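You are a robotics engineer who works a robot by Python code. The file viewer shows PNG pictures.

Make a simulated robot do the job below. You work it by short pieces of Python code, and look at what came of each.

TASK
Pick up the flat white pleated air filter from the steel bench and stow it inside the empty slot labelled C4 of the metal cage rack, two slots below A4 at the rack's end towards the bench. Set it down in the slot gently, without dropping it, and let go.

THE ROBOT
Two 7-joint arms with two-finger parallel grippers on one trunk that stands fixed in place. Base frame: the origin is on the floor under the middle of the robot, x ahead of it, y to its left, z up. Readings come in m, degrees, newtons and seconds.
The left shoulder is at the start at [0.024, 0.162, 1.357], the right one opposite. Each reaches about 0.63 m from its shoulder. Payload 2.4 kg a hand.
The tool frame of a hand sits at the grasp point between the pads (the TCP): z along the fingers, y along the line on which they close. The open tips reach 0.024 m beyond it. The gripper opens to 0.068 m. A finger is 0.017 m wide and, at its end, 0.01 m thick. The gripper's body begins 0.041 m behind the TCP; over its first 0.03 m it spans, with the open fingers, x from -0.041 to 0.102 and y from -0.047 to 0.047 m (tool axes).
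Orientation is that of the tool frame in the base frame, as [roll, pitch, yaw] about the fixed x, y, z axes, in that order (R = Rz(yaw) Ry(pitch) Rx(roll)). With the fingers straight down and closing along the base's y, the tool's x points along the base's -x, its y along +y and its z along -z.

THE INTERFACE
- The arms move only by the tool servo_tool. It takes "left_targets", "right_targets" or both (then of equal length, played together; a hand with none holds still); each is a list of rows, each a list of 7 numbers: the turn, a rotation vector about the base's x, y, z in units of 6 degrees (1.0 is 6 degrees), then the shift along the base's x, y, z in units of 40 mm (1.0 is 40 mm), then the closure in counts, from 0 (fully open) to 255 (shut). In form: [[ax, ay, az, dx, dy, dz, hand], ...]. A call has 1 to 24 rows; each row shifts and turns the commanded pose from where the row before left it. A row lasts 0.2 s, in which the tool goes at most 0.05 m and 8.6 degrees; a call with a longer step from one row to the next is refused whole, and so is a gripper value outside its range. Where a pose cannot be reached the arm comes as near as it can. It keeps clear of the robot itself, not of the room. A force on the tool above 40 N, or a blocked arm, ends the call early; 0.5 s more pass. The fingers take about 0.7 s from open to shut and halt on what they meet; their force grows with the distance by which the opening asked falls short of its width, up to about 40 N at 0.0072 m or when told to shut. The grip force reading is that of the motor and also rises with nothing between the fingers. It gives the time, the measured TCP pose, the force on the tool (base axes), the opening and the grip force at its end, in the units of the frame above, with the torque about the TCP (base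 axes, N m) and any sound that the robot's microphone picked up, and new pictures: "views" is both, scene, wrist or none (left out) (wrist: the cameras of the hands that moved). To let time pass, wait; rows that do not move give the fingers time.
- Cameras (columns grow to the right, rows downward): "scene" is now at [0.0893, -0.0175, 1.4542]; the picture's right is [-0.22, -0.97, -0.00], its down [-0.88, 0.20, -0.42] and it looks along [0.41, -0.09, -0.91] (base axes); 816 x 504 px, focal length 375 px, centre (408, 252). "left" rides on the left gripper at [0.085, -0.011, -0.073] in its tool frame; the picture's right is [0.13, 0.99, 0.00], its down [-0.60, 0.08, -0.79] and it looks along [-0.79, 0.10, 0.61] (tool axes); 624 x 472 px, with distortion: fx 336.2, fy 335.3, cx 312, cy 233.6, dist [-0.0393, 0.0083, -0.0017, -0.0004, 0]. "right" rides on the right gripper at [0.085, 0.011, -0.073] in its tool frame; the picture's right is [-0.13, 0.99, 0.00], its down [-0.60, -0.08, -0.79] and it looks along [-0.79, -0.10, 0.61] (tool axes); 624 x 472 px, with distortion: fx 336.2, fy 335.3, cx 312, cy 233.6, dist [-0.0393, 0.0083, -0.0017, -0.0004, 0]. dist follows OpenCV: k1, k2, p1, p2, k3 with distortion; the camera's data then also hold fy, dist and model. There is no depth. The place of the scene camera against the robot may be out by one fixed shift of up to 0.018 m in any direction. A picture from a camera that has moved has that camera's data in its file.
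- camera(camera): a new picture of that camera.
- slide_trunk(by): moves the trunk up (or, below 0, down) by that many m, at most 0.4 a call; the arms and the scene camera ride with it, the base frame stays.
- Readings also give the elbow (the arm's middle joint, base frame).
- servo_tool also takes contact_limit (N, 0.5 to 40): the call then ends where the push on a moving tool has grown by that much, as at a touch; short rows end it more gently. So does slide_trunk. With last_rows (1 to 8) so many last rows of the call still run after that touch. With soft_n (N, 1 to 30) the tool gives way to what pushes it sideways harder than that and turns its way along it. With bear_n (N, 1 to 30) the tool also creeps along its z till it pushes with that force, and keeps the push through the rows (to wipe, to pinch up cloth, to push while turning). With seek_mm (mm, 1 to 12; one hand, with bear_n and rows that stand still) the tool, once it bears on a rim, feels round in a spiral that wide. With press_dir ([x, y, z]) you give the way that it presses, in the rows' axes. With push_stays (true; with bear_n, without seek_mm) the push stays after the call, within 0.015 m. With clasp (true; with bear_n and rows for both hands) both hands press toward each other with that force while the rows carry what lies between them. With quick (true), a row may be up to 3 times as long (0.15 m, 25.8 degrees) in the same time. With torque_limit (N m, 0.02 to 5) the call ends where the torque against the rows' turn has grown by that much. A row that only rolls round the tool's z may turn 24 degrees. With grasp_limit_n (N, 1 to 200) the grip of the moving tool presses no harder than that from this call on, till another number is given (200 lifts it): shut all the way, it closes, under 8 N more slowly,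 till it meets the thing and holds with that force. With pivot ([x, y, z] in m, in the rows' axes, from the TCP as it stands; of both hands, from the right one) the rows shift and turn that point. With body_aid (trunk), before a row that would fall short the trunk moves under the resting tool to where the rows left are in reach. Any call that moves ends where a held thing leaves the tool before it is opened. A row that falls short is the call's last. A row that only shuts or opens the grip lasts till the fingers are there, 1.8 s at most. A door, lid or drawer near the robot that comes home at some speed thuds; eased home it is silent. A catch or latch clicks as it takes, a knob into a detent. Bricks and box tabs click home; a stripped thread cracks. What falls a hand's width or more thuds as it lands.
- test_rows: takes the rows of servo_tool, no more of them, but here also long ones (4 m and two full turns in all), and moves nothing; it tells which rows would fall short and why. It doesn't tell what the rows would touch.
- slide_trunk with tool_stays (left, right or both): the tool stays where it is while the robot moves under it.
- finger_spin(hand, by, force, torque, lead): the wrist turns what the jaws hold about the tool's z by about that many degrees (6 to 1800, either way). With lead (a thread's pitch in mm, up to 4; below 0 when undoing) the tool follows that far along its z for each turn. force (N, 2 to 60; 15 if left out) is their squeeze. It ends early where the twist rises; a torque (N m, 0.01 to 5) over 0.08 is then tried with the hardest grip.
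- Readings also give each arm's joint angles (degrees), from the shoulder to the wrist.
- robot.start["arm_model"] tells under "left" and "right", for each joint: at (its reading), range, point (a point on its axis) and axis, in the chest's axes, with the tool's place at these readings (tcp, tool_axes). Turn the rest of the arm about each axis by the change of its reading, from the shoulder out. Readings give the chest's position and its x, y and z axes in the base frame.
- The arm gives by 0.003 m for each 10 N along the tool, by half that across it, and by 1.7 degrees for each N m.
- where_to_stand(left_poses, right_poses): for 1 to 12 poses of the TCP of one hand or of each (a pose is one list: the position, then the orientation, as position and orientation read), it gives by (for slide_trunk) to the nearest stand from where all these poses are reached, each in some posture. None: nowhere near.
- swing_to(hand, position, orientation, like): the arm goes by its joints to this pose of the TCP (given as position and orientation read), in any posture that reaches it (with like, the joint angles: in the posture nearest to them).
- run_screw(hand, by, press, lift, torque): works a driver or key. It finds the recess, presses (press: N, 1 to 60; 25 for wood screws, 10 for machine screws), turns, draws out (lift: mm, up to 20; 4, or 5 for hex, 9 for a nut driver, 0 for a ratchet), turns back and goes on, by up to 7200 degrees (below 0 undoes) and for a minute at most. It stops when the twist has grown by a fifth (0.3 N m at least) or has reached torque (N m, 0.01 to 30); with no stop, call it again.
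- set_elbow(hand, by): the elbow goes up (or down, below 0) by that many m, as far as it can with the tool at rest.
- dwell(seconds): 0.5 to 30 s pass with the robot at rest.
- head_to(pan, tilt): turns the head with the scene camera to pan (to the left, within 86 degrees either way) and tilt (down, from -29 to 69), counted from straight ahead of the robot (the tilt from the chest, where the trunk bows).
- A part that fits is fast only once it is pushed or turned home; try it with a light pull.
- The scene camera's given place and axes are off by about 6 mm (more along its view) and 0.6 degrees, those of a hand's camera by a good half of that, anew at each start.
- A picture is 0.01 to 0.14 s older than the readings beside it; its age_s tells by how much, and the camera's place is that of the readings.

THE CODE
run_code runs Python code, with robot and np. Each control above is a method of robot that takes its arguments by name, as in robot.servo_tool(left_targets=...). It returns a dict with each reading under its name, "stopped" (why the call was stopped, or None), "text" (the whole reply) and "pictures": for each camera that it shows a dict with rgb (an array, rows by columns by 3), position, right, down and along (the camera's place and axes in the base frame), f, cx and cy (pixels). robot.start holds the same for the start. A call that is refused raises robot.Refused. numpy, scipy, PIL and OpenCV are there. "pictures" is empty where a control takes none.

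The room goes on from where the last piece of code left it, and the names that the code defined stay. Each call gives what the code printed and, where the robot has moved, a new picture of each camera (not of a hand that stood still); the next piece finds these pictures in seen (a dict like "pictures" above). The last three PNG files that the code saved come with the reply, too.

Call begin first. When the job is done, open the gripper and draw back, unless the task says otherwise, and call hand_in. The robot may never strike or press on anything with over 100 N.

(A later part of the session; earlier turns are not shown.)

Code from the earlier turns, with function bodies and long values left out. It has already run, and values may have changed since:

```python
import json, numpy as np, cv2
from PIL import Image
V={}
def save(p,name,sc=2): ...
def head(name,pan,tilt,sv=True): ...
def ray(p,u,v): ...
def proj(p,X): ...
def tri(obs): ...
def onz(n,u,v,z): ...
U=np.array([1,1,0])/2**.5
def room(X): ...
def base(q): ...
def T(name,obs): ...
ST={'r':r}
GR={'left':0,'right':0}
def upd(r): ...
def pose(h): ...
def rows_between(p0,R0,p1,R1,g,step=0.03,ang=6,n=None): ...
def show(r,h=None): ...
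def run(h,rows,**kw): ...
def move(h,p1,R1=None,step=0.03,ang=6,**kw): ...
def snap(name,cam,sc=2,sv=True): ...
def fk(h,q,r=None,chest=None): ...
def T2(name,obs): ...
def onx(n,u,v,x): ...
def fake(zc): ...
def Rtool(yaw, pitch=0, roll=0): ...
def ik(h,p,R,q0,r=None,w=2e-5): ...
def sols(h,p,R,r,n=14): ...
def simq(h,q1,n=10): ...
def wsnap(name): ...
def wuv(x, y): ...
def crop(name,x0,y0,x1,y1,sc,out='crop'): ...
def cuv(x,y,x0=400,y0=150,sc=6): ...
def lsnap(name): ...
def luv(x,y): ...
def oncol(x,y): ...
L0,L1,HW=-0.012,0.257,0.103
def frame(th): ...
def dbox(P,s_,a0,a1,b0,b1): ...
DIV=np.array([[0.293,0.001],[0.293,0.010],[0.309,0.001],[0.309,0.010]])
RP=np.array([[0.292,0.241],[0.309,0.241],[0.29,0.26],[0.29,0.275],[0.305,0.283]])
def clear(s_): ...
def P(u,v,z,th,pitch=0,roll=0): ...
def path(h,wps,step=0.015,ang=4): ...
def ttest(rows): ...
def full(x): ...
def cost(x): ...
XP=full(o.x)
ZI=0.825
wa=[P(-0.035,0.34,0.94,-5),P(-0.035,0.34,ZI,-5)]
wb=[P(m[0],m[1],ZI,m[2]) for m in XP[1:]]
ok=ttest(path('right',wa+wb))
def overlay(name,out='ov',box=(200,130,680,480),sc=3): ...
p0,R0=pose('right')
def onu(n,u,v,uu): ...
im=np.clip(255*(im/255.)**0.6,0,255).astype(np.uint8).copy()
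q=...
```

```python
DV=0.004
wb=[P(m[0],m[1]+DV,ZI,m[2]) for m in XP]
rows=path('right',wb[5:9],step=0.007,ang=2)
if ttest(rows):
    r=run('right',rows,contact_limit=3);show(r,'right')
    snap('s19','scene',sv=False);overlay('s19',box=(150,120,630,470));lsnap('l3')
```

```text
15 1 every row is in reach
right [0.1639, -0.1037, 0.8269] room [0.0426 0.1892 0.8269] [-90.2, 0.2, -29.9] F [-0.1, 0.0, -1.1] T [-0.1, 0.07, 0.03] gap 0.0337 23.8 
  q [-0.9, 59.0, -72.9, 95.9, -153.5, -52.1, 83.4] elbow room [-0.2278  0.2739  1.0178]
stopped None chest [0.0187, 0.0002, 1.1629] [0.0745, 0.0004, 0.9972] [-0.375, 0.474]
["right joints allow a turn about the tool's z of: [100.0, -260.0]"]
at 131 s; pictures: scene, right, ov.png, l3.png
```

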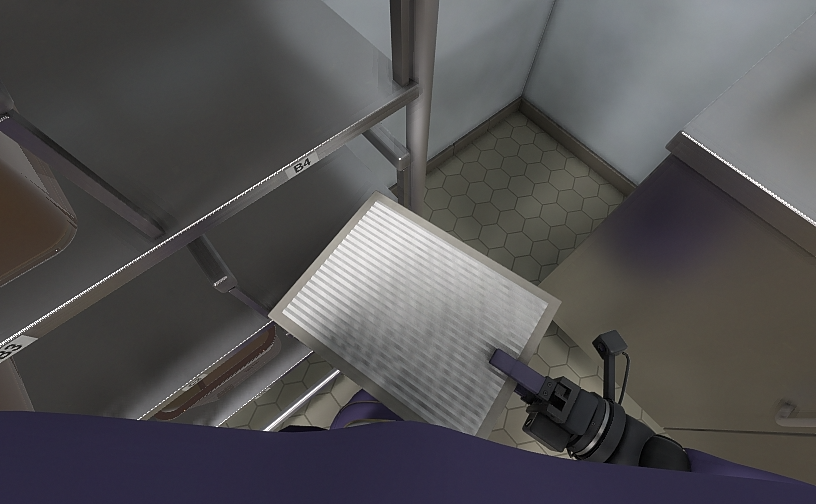

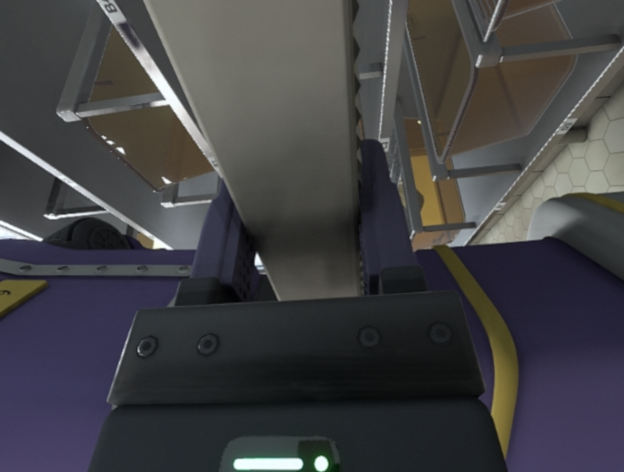

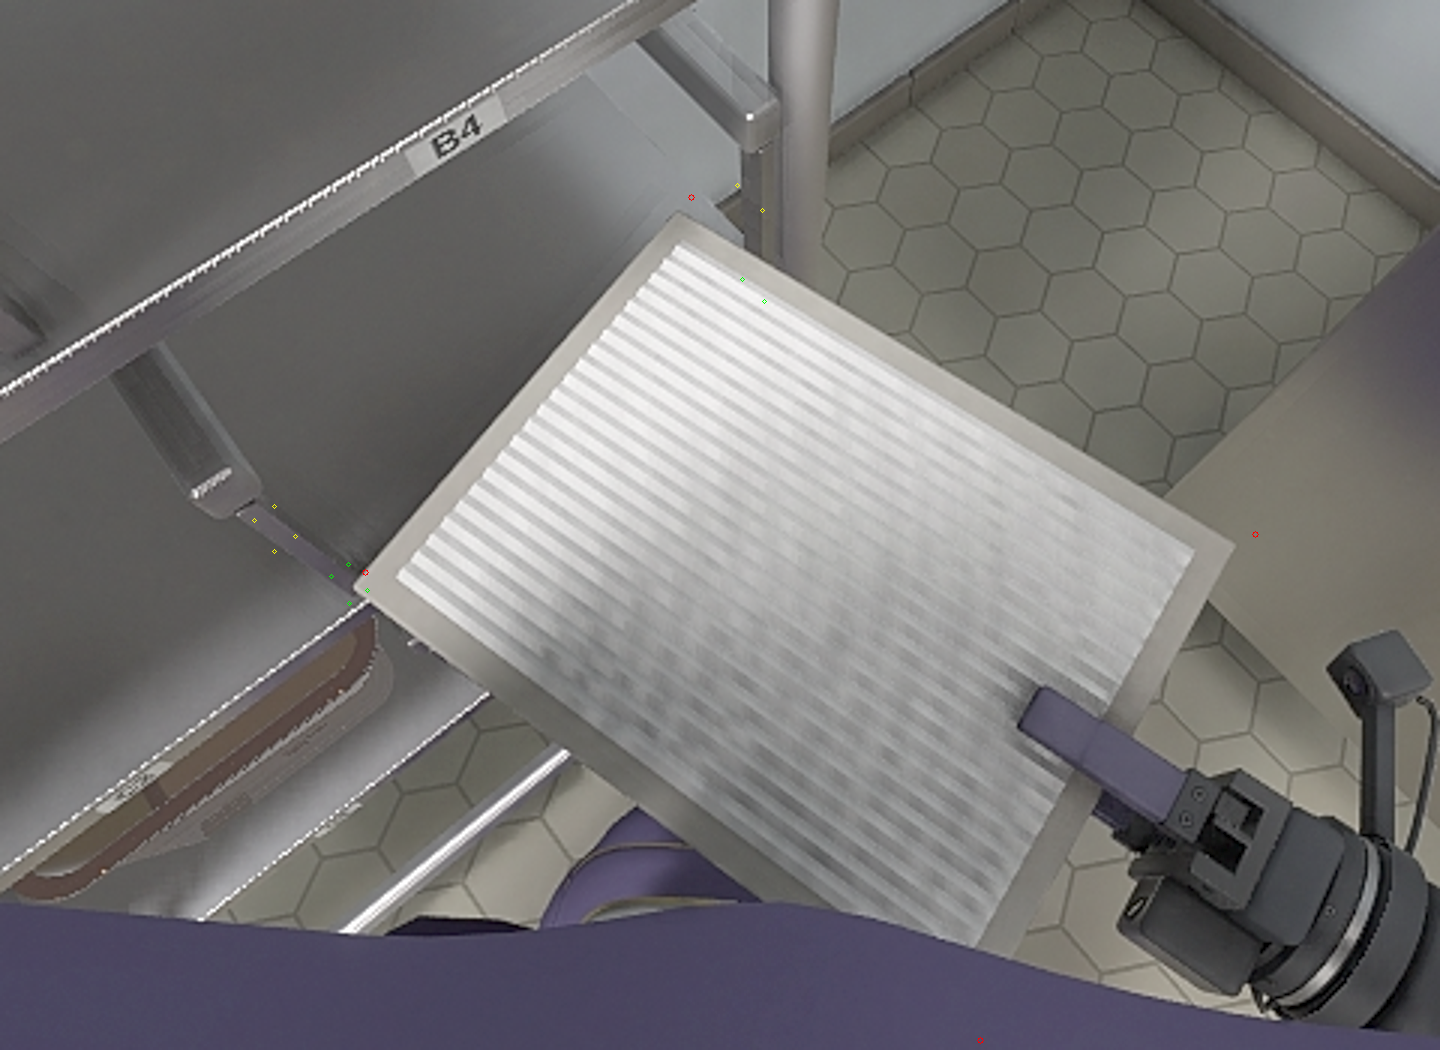

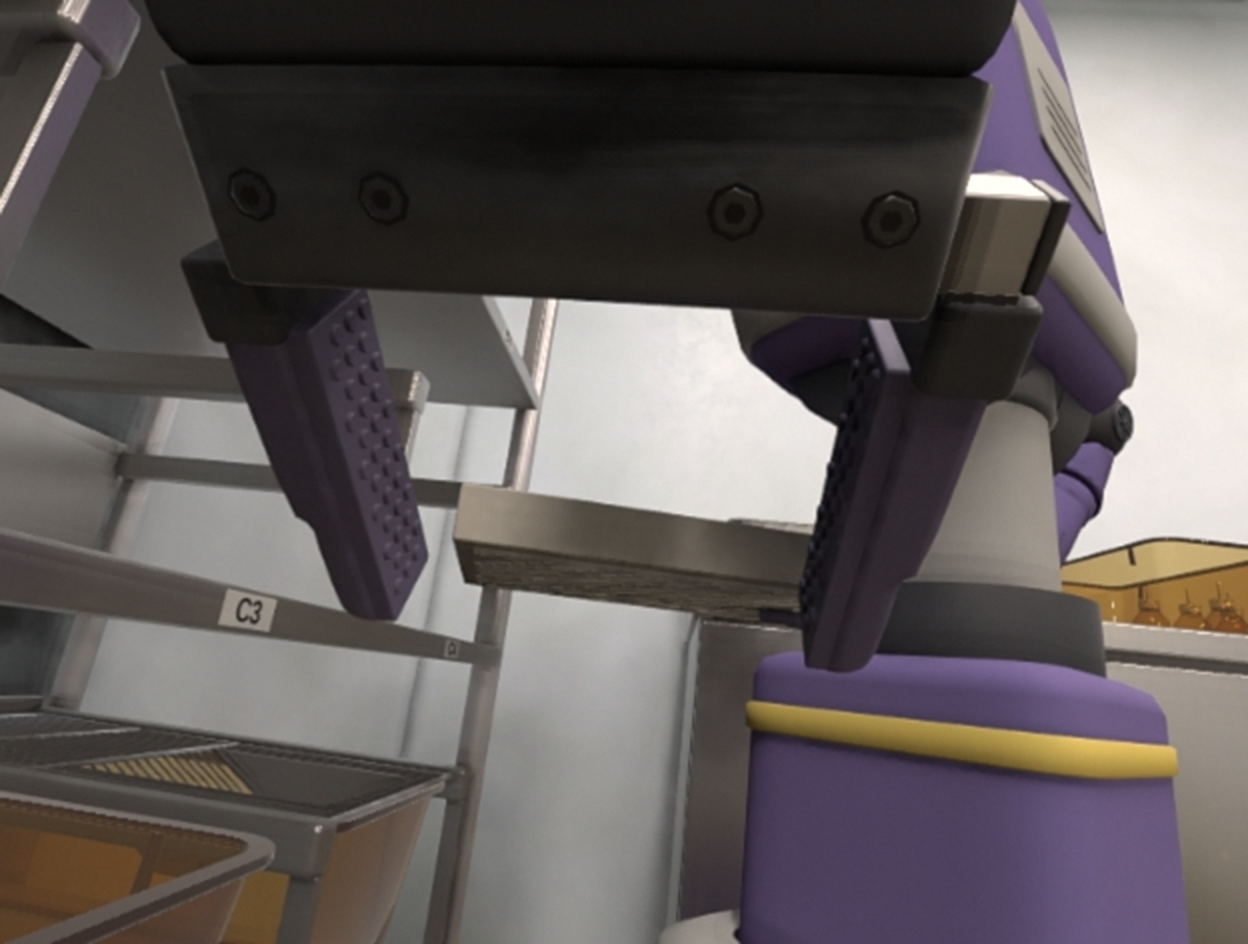

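```python
DV=0.006
wb=[P(m[0],m[1]+DV,ZI,m[2]) for m in XP]
rows=path('right',wb[9:11],step=0.005,ang=2)
if ttest(rows):
    r=run('right',rows,contact_limit=2.5);show(r,'right')
    snap('s20','scene',sv=False);overlay('s20',box=(150,120,630,470))
```

```text
12 1 every row is in reach
right [0.1847, -0.0525, 0.8242] room [0.0935 0.1677 0.8242] [-89.6, -0.1, -35.2] F [-1.0, -0.5, -1.5] T [-0.12, 0.09, -0.01] gap 0.0337 23.4 
  q [-2.1, 49.3, -69.2, 97.9, -147.4, -42.6, 74.7] elbow room [-0.2119  0.2539  0.986 ]
stopped None chest [0.0176, 0.0019, 1.1621] [0.0746, 0.0007, 0.9972] [-0.375, 0.474]
["right joints allow a turn about the tool's z of: [110.0, -210.0]"]
at 135 s; pictures: scene, right, ov.png
```

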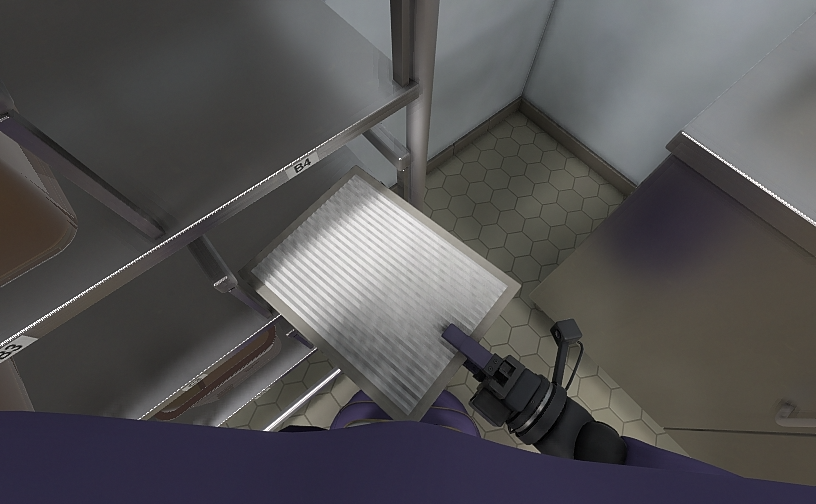

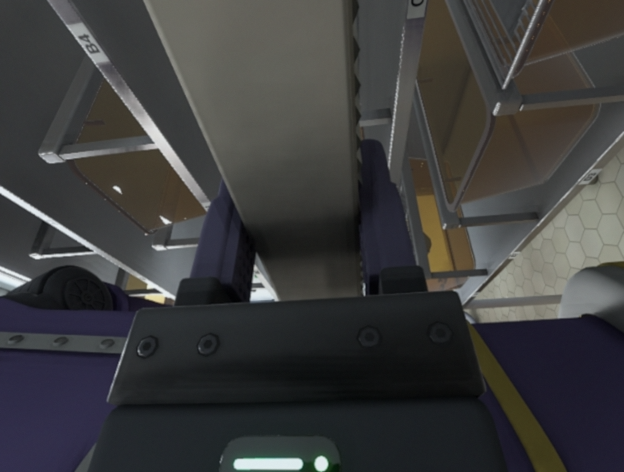

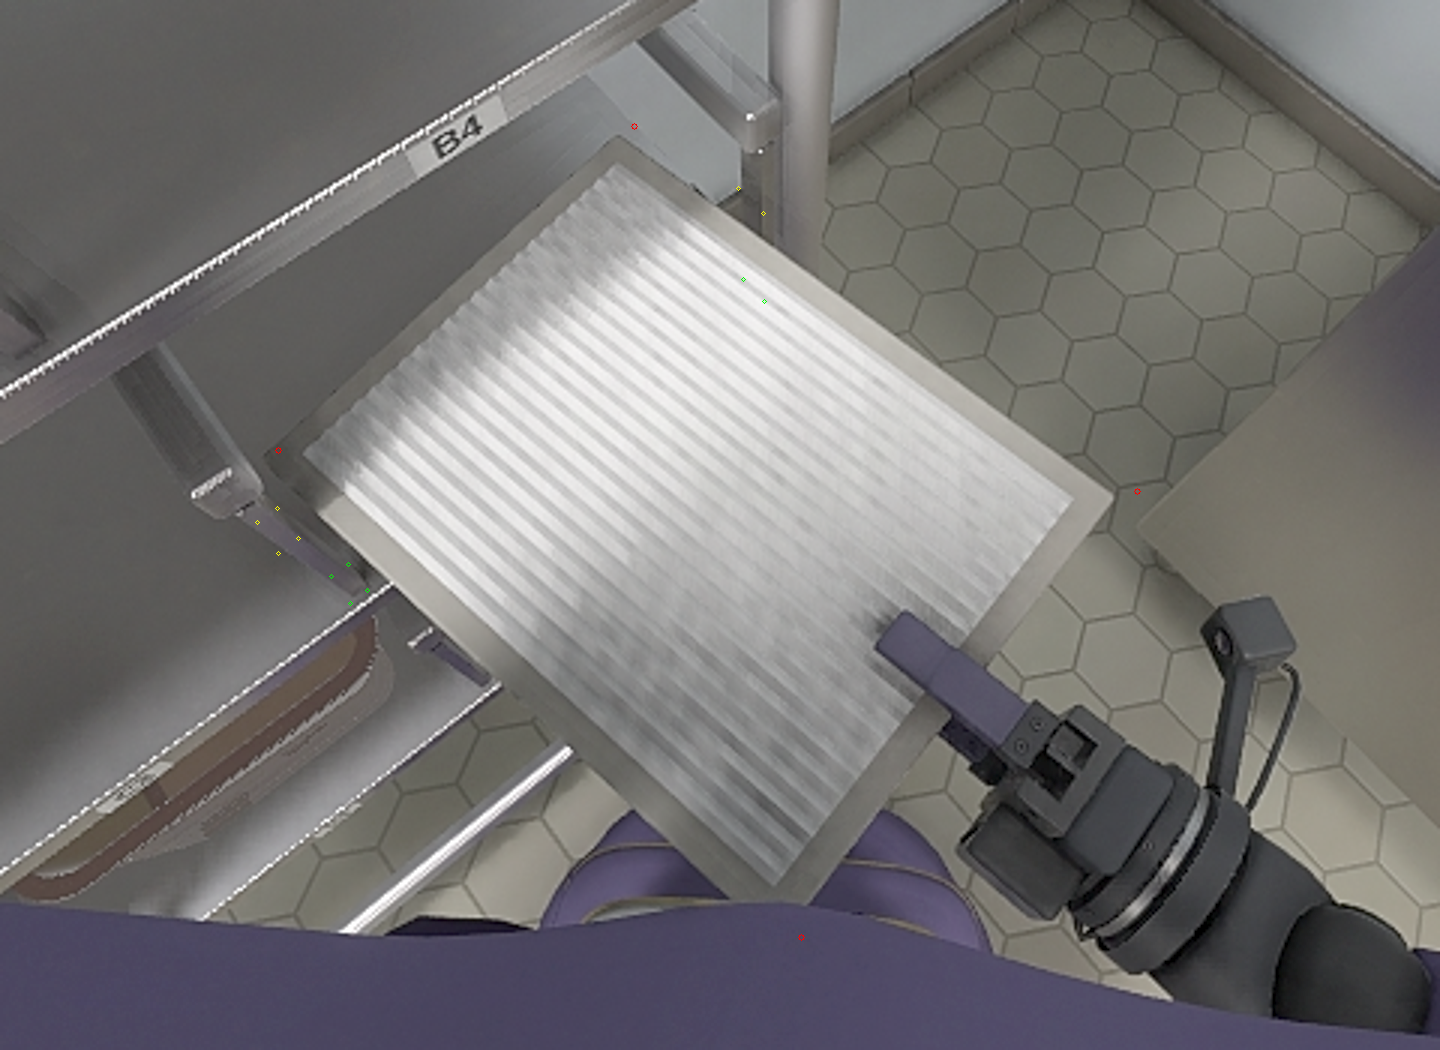

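```python
rows=path('right',wb[11:]+[P(0.25,0.1315,0.81,0)],step=0.005,ang=2)
if ttest(rows):
    r=run('right',rows,contact_limit=2.5);show(r,'right')
    snap('s21','scene',sv=False);overlay('s21',box=(130,90,610,440));lsnap('l4');wsnap('r12')
```

```text
37 2 every row is in reach
right [0.2708, 0.0838, 0.8113] room [0.2507 0.1322 0.8113] [-90.2, -0.1, -44.7] F [-0.6, 0.4, -0.5] T [-0.13, 0.12, 0.0] gap 0.0337 23.5 
  q [5.4, 14.6, -63.0, 78.4, -138.3, -28.0, 59.7] elbow room [-0.1047  0.1797  0.9249]
stopped None chest [0.0194, 0.0016, 1.1614] [0.075, 0.0018, 0.9972] [-0.375, 0.474]
["right joints allow a turn about the tool's z of: [130.0, -250.0]"]
at 143 s; pictures: scene, right, ov.png, l4.png, r12.png
```

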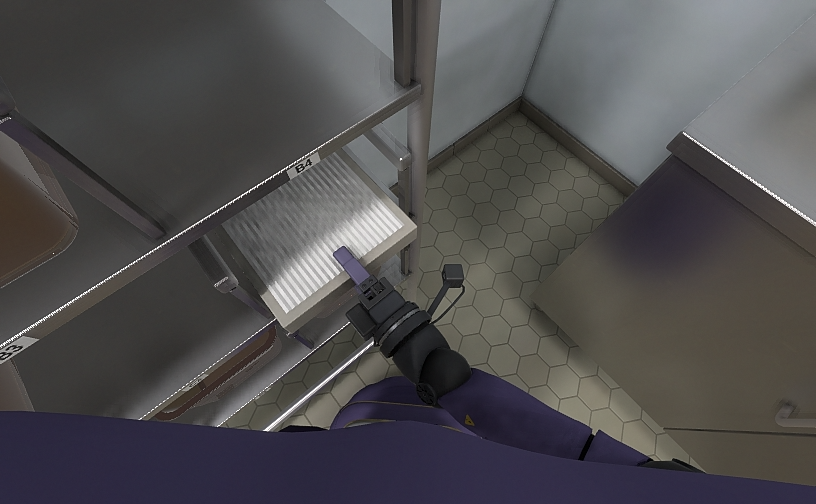

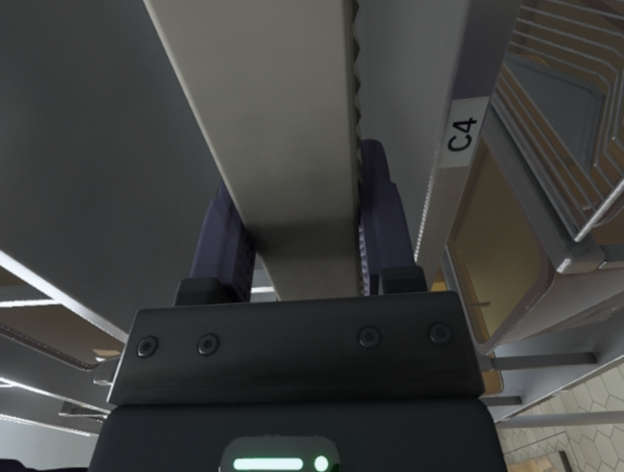

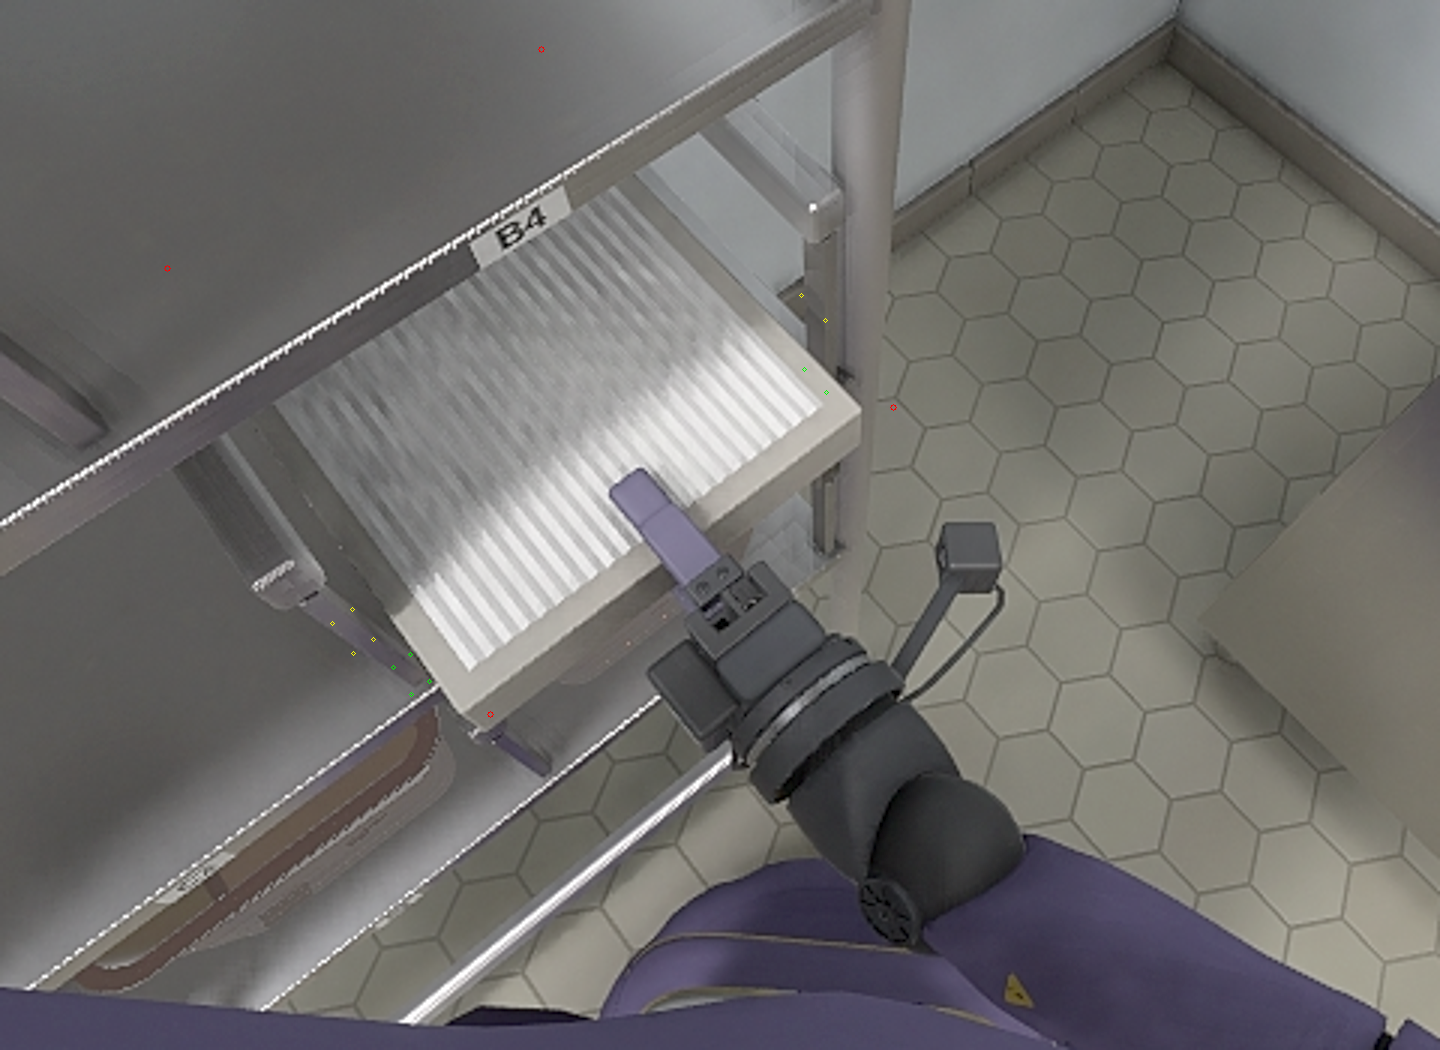

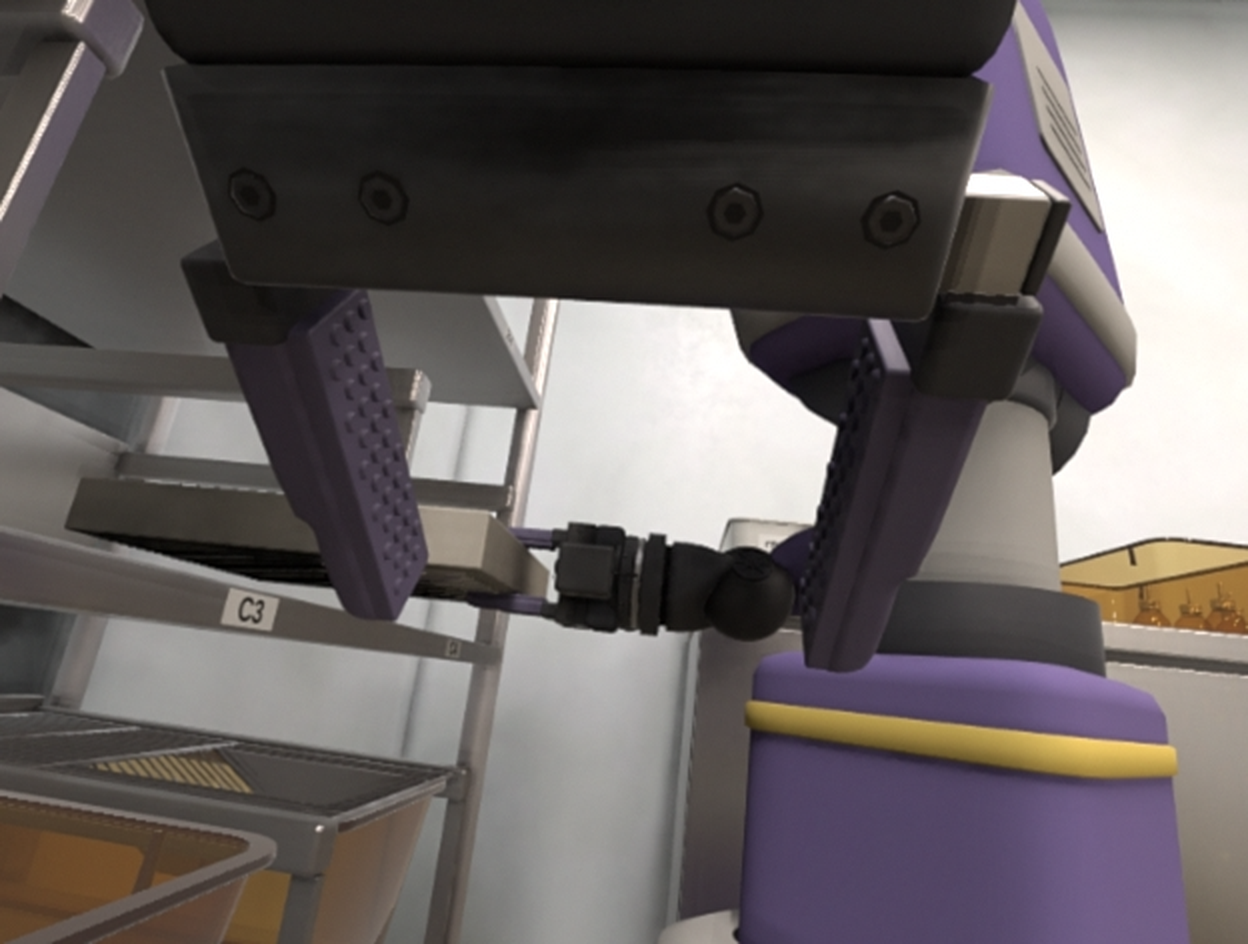

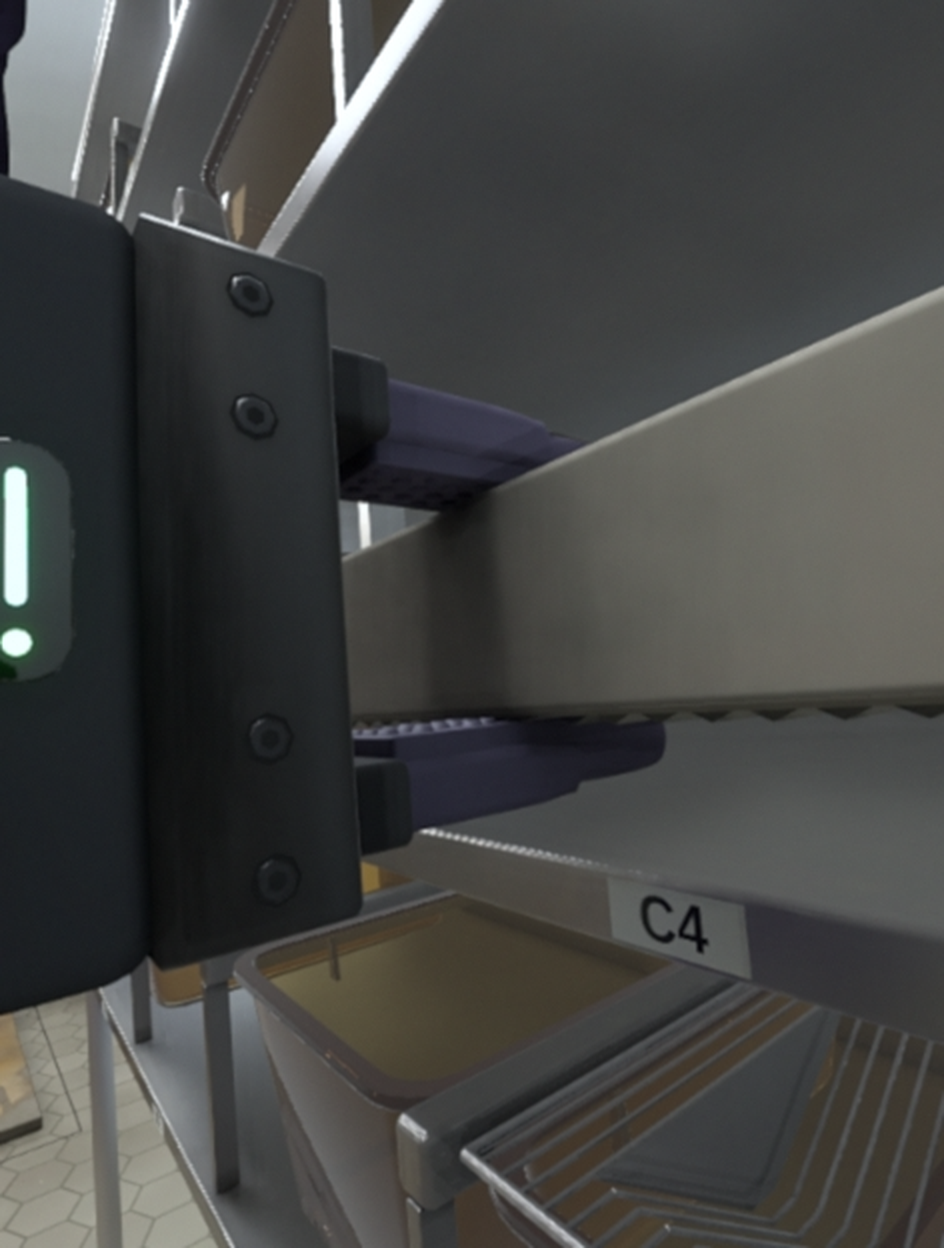

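```python
print('label',onu('r12',*wuv(679,927),0.285),'edge',onu('r12',*wuv(610,875),0.285),onu('r12',*wuv(745,905),0.285))
T('lab',[('r12',*wuv(679,927)),('r11',386,6),('s6',413,356),('s7',405,331)])
p0,R0=pose('right')
rows=path('right',[P(0.25,0.1315,0.77,0),P(0.19,0.135,0.775,0),P(0.28,0.1315,0.78,0)],step=0.01)
ttest(rows)
r=move('right',*P(0.25,0.1315,0.79,0),step=0.003,contact_limit=2.5);show(r,'right')
r=upd(robot.dwell(seconds=0.6));show(r,'right')
wsnap('r13');lsnap('l5')
```

```text
label [0.285  0.134  0.7519] edge [0.285  0.1177 0.7589] [0.285  0.1485 0.7587]
lab [0.2938 0.1139 0.7516] room [0.2883 0.1272 0.7516] [[-5.3, 9.2], [2.7, -0.8], [0.6, -0.9], [0.7, -1.1]]
22 1 every row is in reach
right [0.2684, 0.085, 0.7882] room [0.2499 0.1297 0.7882] [-90.2, 0.3, -45.2] F [0.5, -0.2, -1.5] T [-0.12, 0.11, -0.01] gap 0.0337 24.3 
  q [7.7, 12.0, -66.3, 69.0, -139.3, -34.4, 63.5] elbow room [-0.0875  0.1742  0.9228]
stopped None chest [0.0194, 0.0017, 1.1614] [0.075, 0.0019, 0.9972] [-0.375, 0.474]
["right joints allow a turn about the tool's z of: [120.0, -250.0]"]
right [0.2683, 0.0847, 0.7881] room [0.2496 0.1298 0.7881] [-90.1, 0.4, -45.2] F [-0.2, 0.3, -0.9] T [-0.12, 0.13, -0.01] gap 0.0337 24.0 
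  q [7.6, 12.0, -66.2, 69.1, -139.3, -34.3, 63.4] elbow room [-0.087   0.178   0.9236]
stopped None chest [0.0194, 0.0017, 1.1614] [0.075, 0.0019, 0.9972] [-0.375, 0.474]
at 145 s; pictures: scene, right, r13.png, l5.png
```

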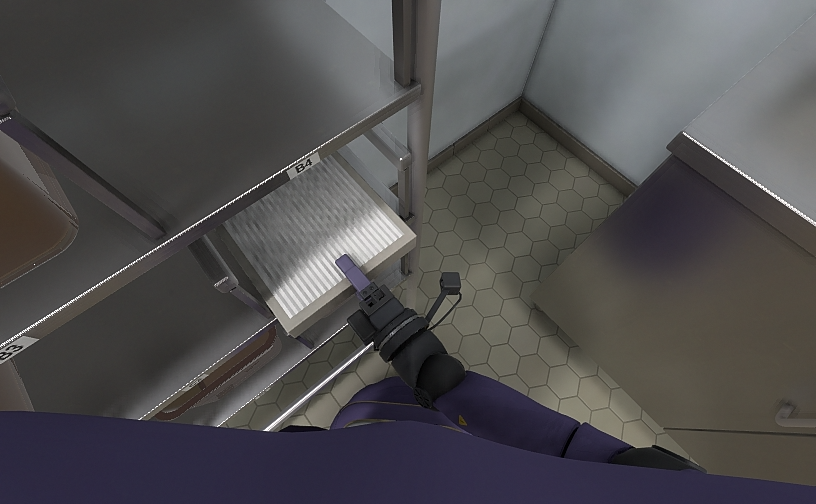

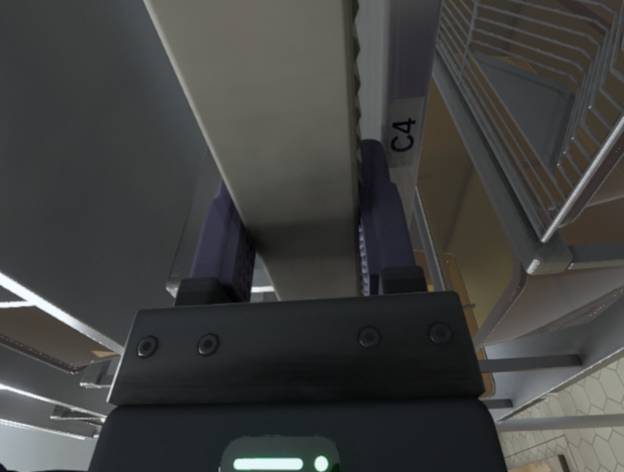

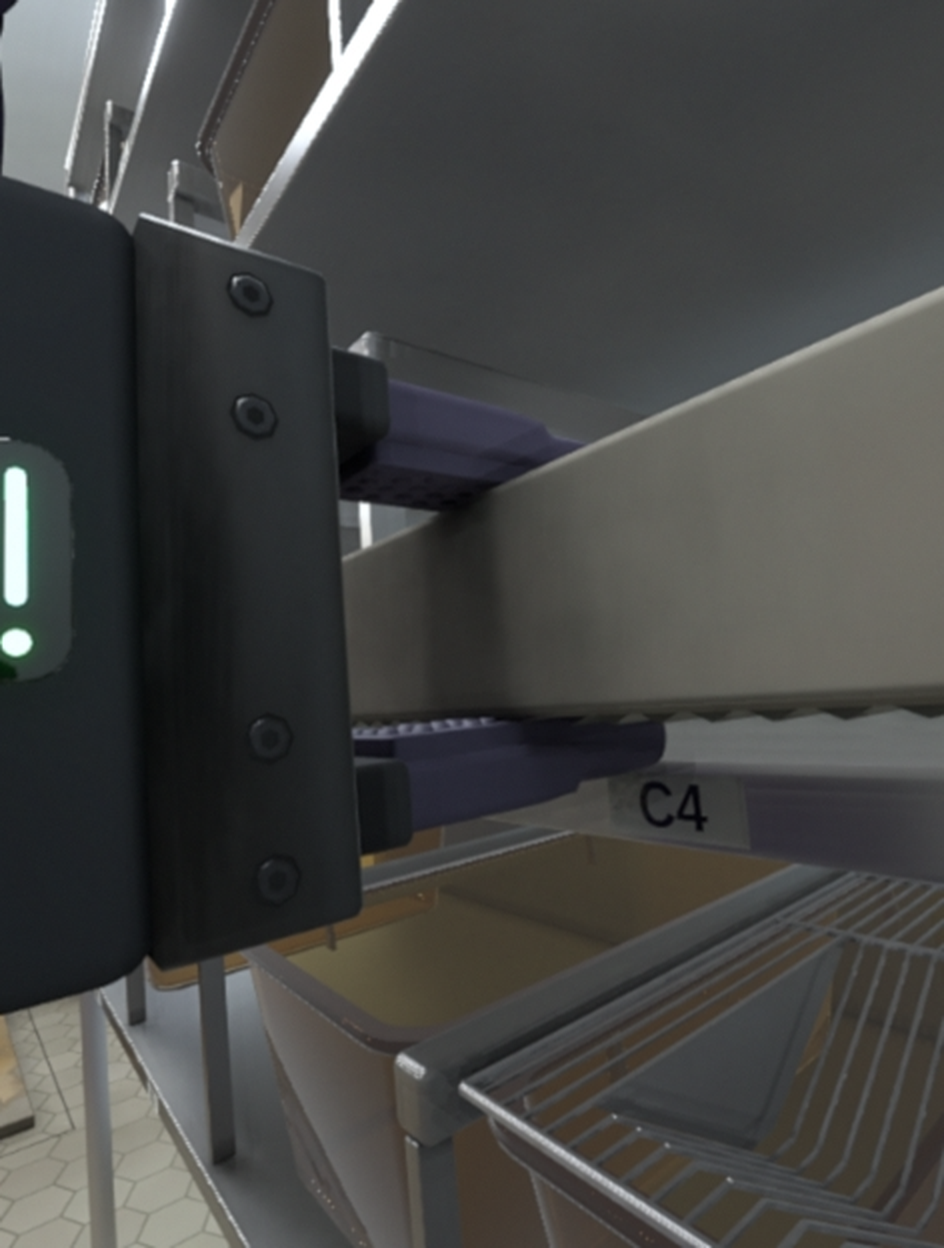

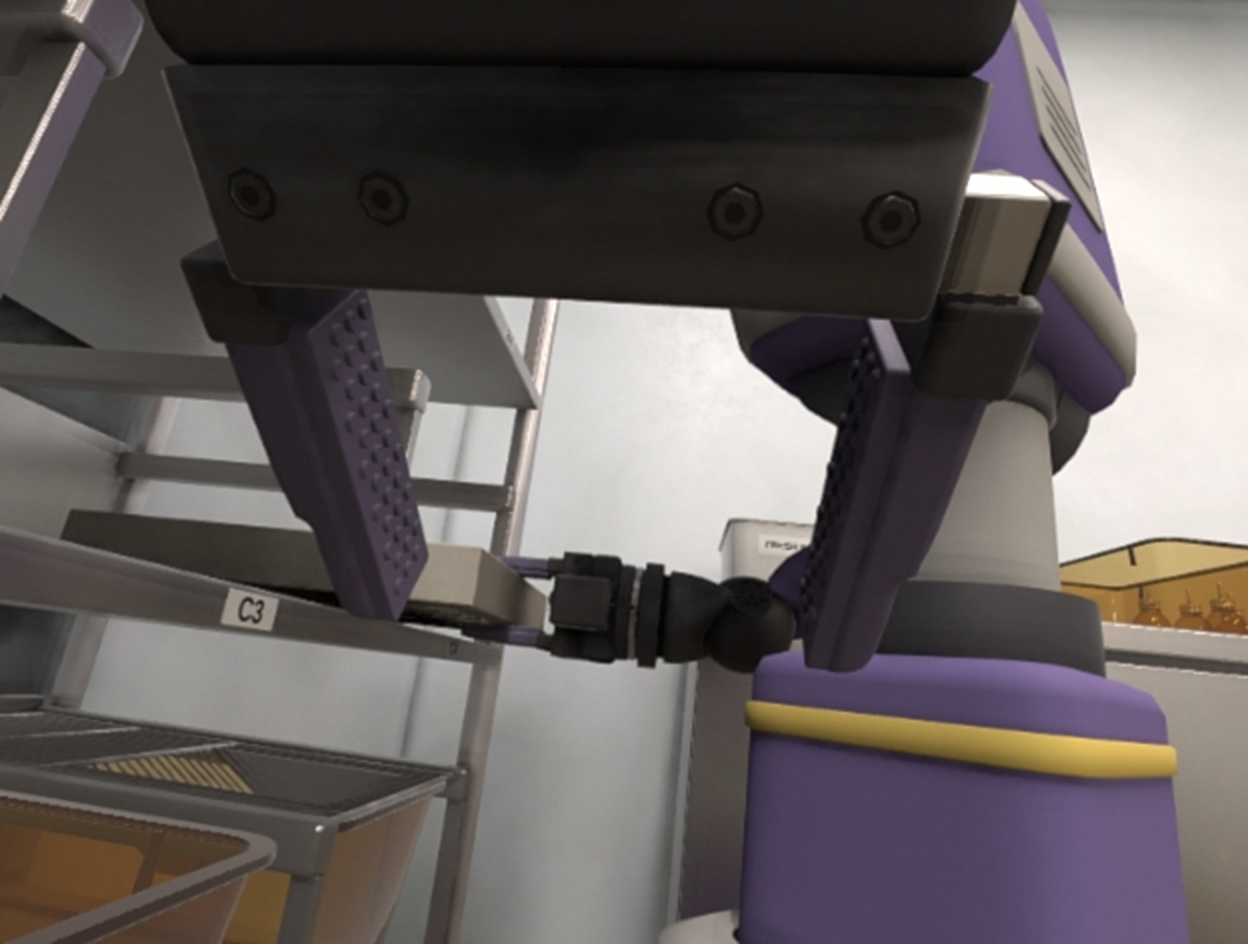

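```python
r=move('right',*P(0.25,0.1315,0.772,0),step=0.0007,contact_limit=2.5);show(r,'right')
r=upd(robot.dwell(seconds=1));show(r,'right')
wsnap('r14');lsnap('l6')
```

```text
right [0.2714, 0.0835, 0.7771] room [0.251  0.1329 0.7771] [-89.8, -0.1, -45.2] F [0.6, -0.4, -0.9] T [-0.02, 0.03, 0.02] gap 0.0337 24.0 
  q [9.8, 10.3, -68.5, 62.5, -140.2, -38.5, 66.5] elbow room [-0.0747  0.1788  0.9207]
stopped stopped in row 20 (right hand): the force on the tool changed by as much as was asked; the commanded pose now lies on the row's line, as far along as the tool got chest [0.0193, 0.0017, 1.1614] [0.075, 0.0019, 0.9972] [-0.375, 0.475]
["right joints allow a turn about the tool's z of: [110.0, -250.0]", "stopped in row 20 (right hand): the force on the tool changed by as much as was asked; the commanded pose now lies on the row's line, as far along as the tool got"]
right [0.2714, 0.0834, 0.7771] room [0.2509 0.1329 0.7771] [-89.8, -0.1, -45.1] F [0.1, -0.4, -1.2] T [-0.02, 0.03, 0.01] gap 0.0337 23.6 
  q [9.8, 10.3, -68.5, 62.5, -140.2, -38.5, 66.5] elbow room [-0.0747  0.1788  0.9207]
stopped None chest [0.0193, 0.0017, 1.1614] [0.075, 0.0019, 0.9972] [-0.375, 0.475]
at 151 s; pictures: scene, right, r14.png, l6.png
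```

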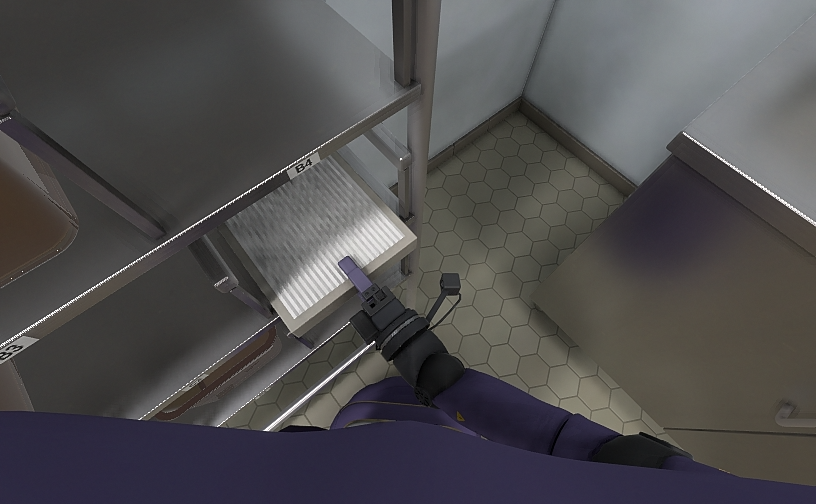

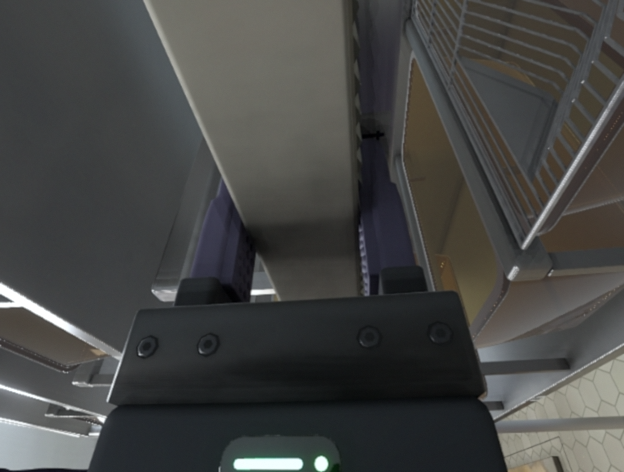

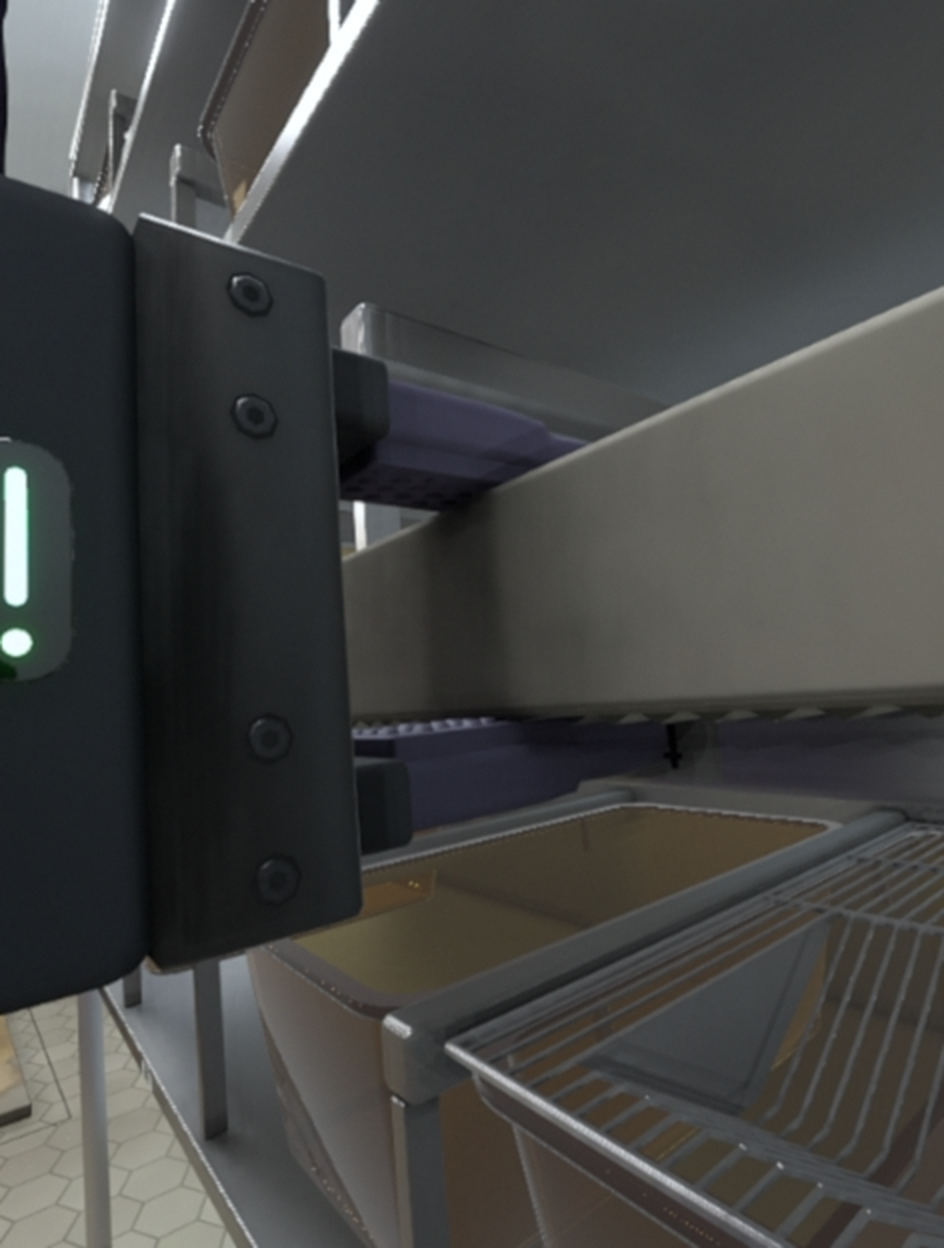

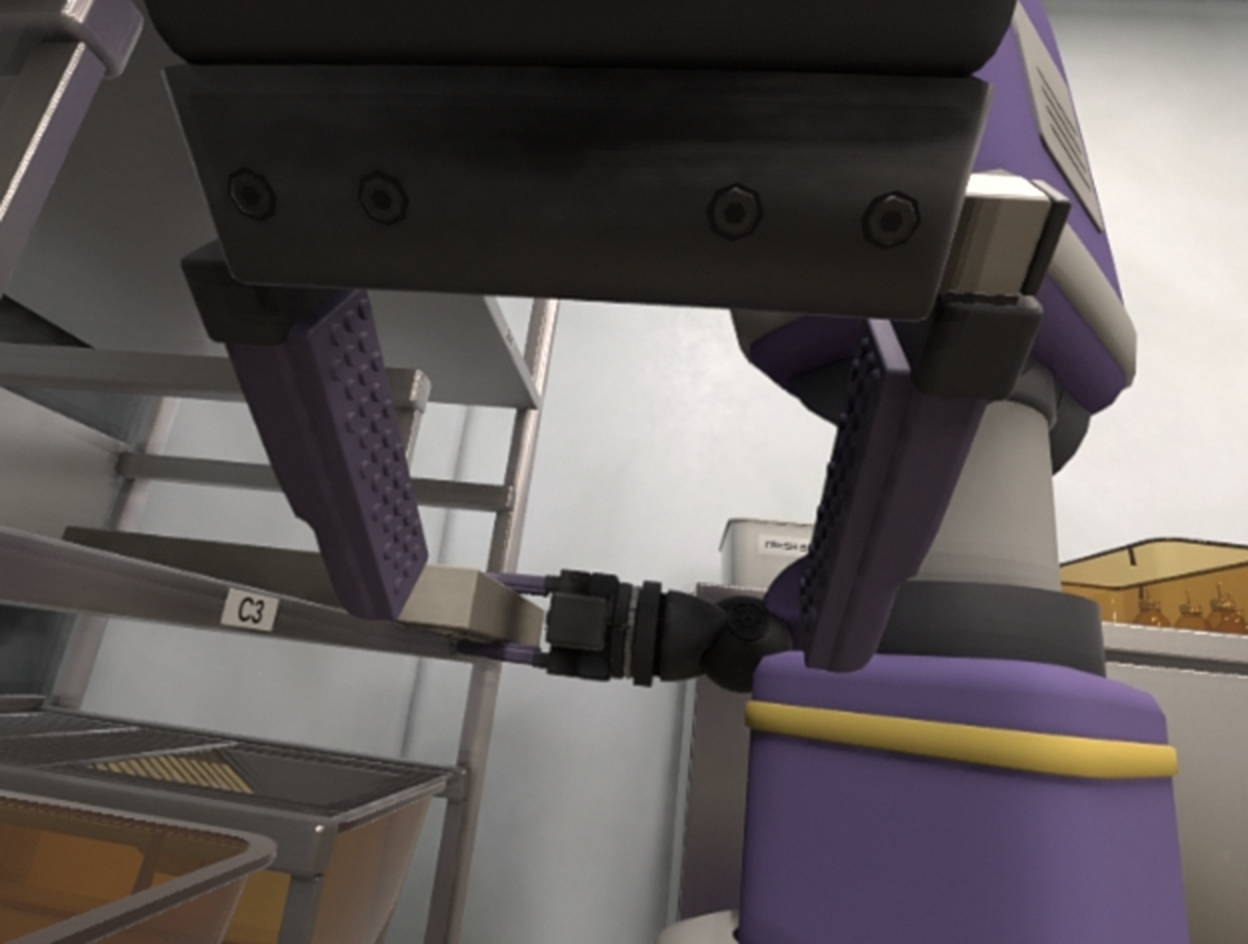

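```python
r=run('right',[[0,0,0,0,0,-0.0005/0.04,255],[0,0,0,0,0,0,255]]+[[0,0,0,0,0,0,c] for c in (135,120,105,90,75,60,45,45)]);show(r,'right')
GR['right']=45
r=move('right',*P(0.197,0.133,0.7775,0),step=0.005,contact_limit=3);show(r,'right')
snap('s22','scene',sv=False);overlay('s22',box=(130,90,610,440));wsnap('r15')
```

```text
right [0.2723, 0.0835, 0.7767] room [0.2516 0.1335 0.7767] [-90.3, -0.1, -45.3] F [0.1, 0.7, 0.0] T [-0.01, 0.03, -0.01] gap 0.0556 0.1 
  q [9.7, 10.3, -68.3, 62.8, -139.9, -37.8, 66.0] elbow room [-0.0747  0.1788  0.9207]
stopped None chest [0.0192, 0.0016, 1.1614] [0.0749, 0.0018, 0.9972] [-0.375, 0.475]
["right joints allow a turn about the tool's z of: [110.0, -250.0]"]
right [0.2314, 0.0449, 0.7777] room [0.1954 0.1319 0.7777] [-89.8, -0.1, -44.7] F [0.4, -0.4, -0.1] T [0.0, -0.03, -0.03] gap 0.0556 0.0 
  q [3.6, 20.2, -69.2, 72.9, -139.8, -41.0, 64.3] elbow room [-0.1261  0.1915  0.9282]
stopped None chest [0.0189, 0.0011, 1.1614] [0.0746, 0.0014, 0.9972] [-0.375, 0.475]
["right joints allow a turn about the tool's z of: [120.0, -250.0]"]
at 156 s; pictures: scene, right, ov.png, r15.png
```

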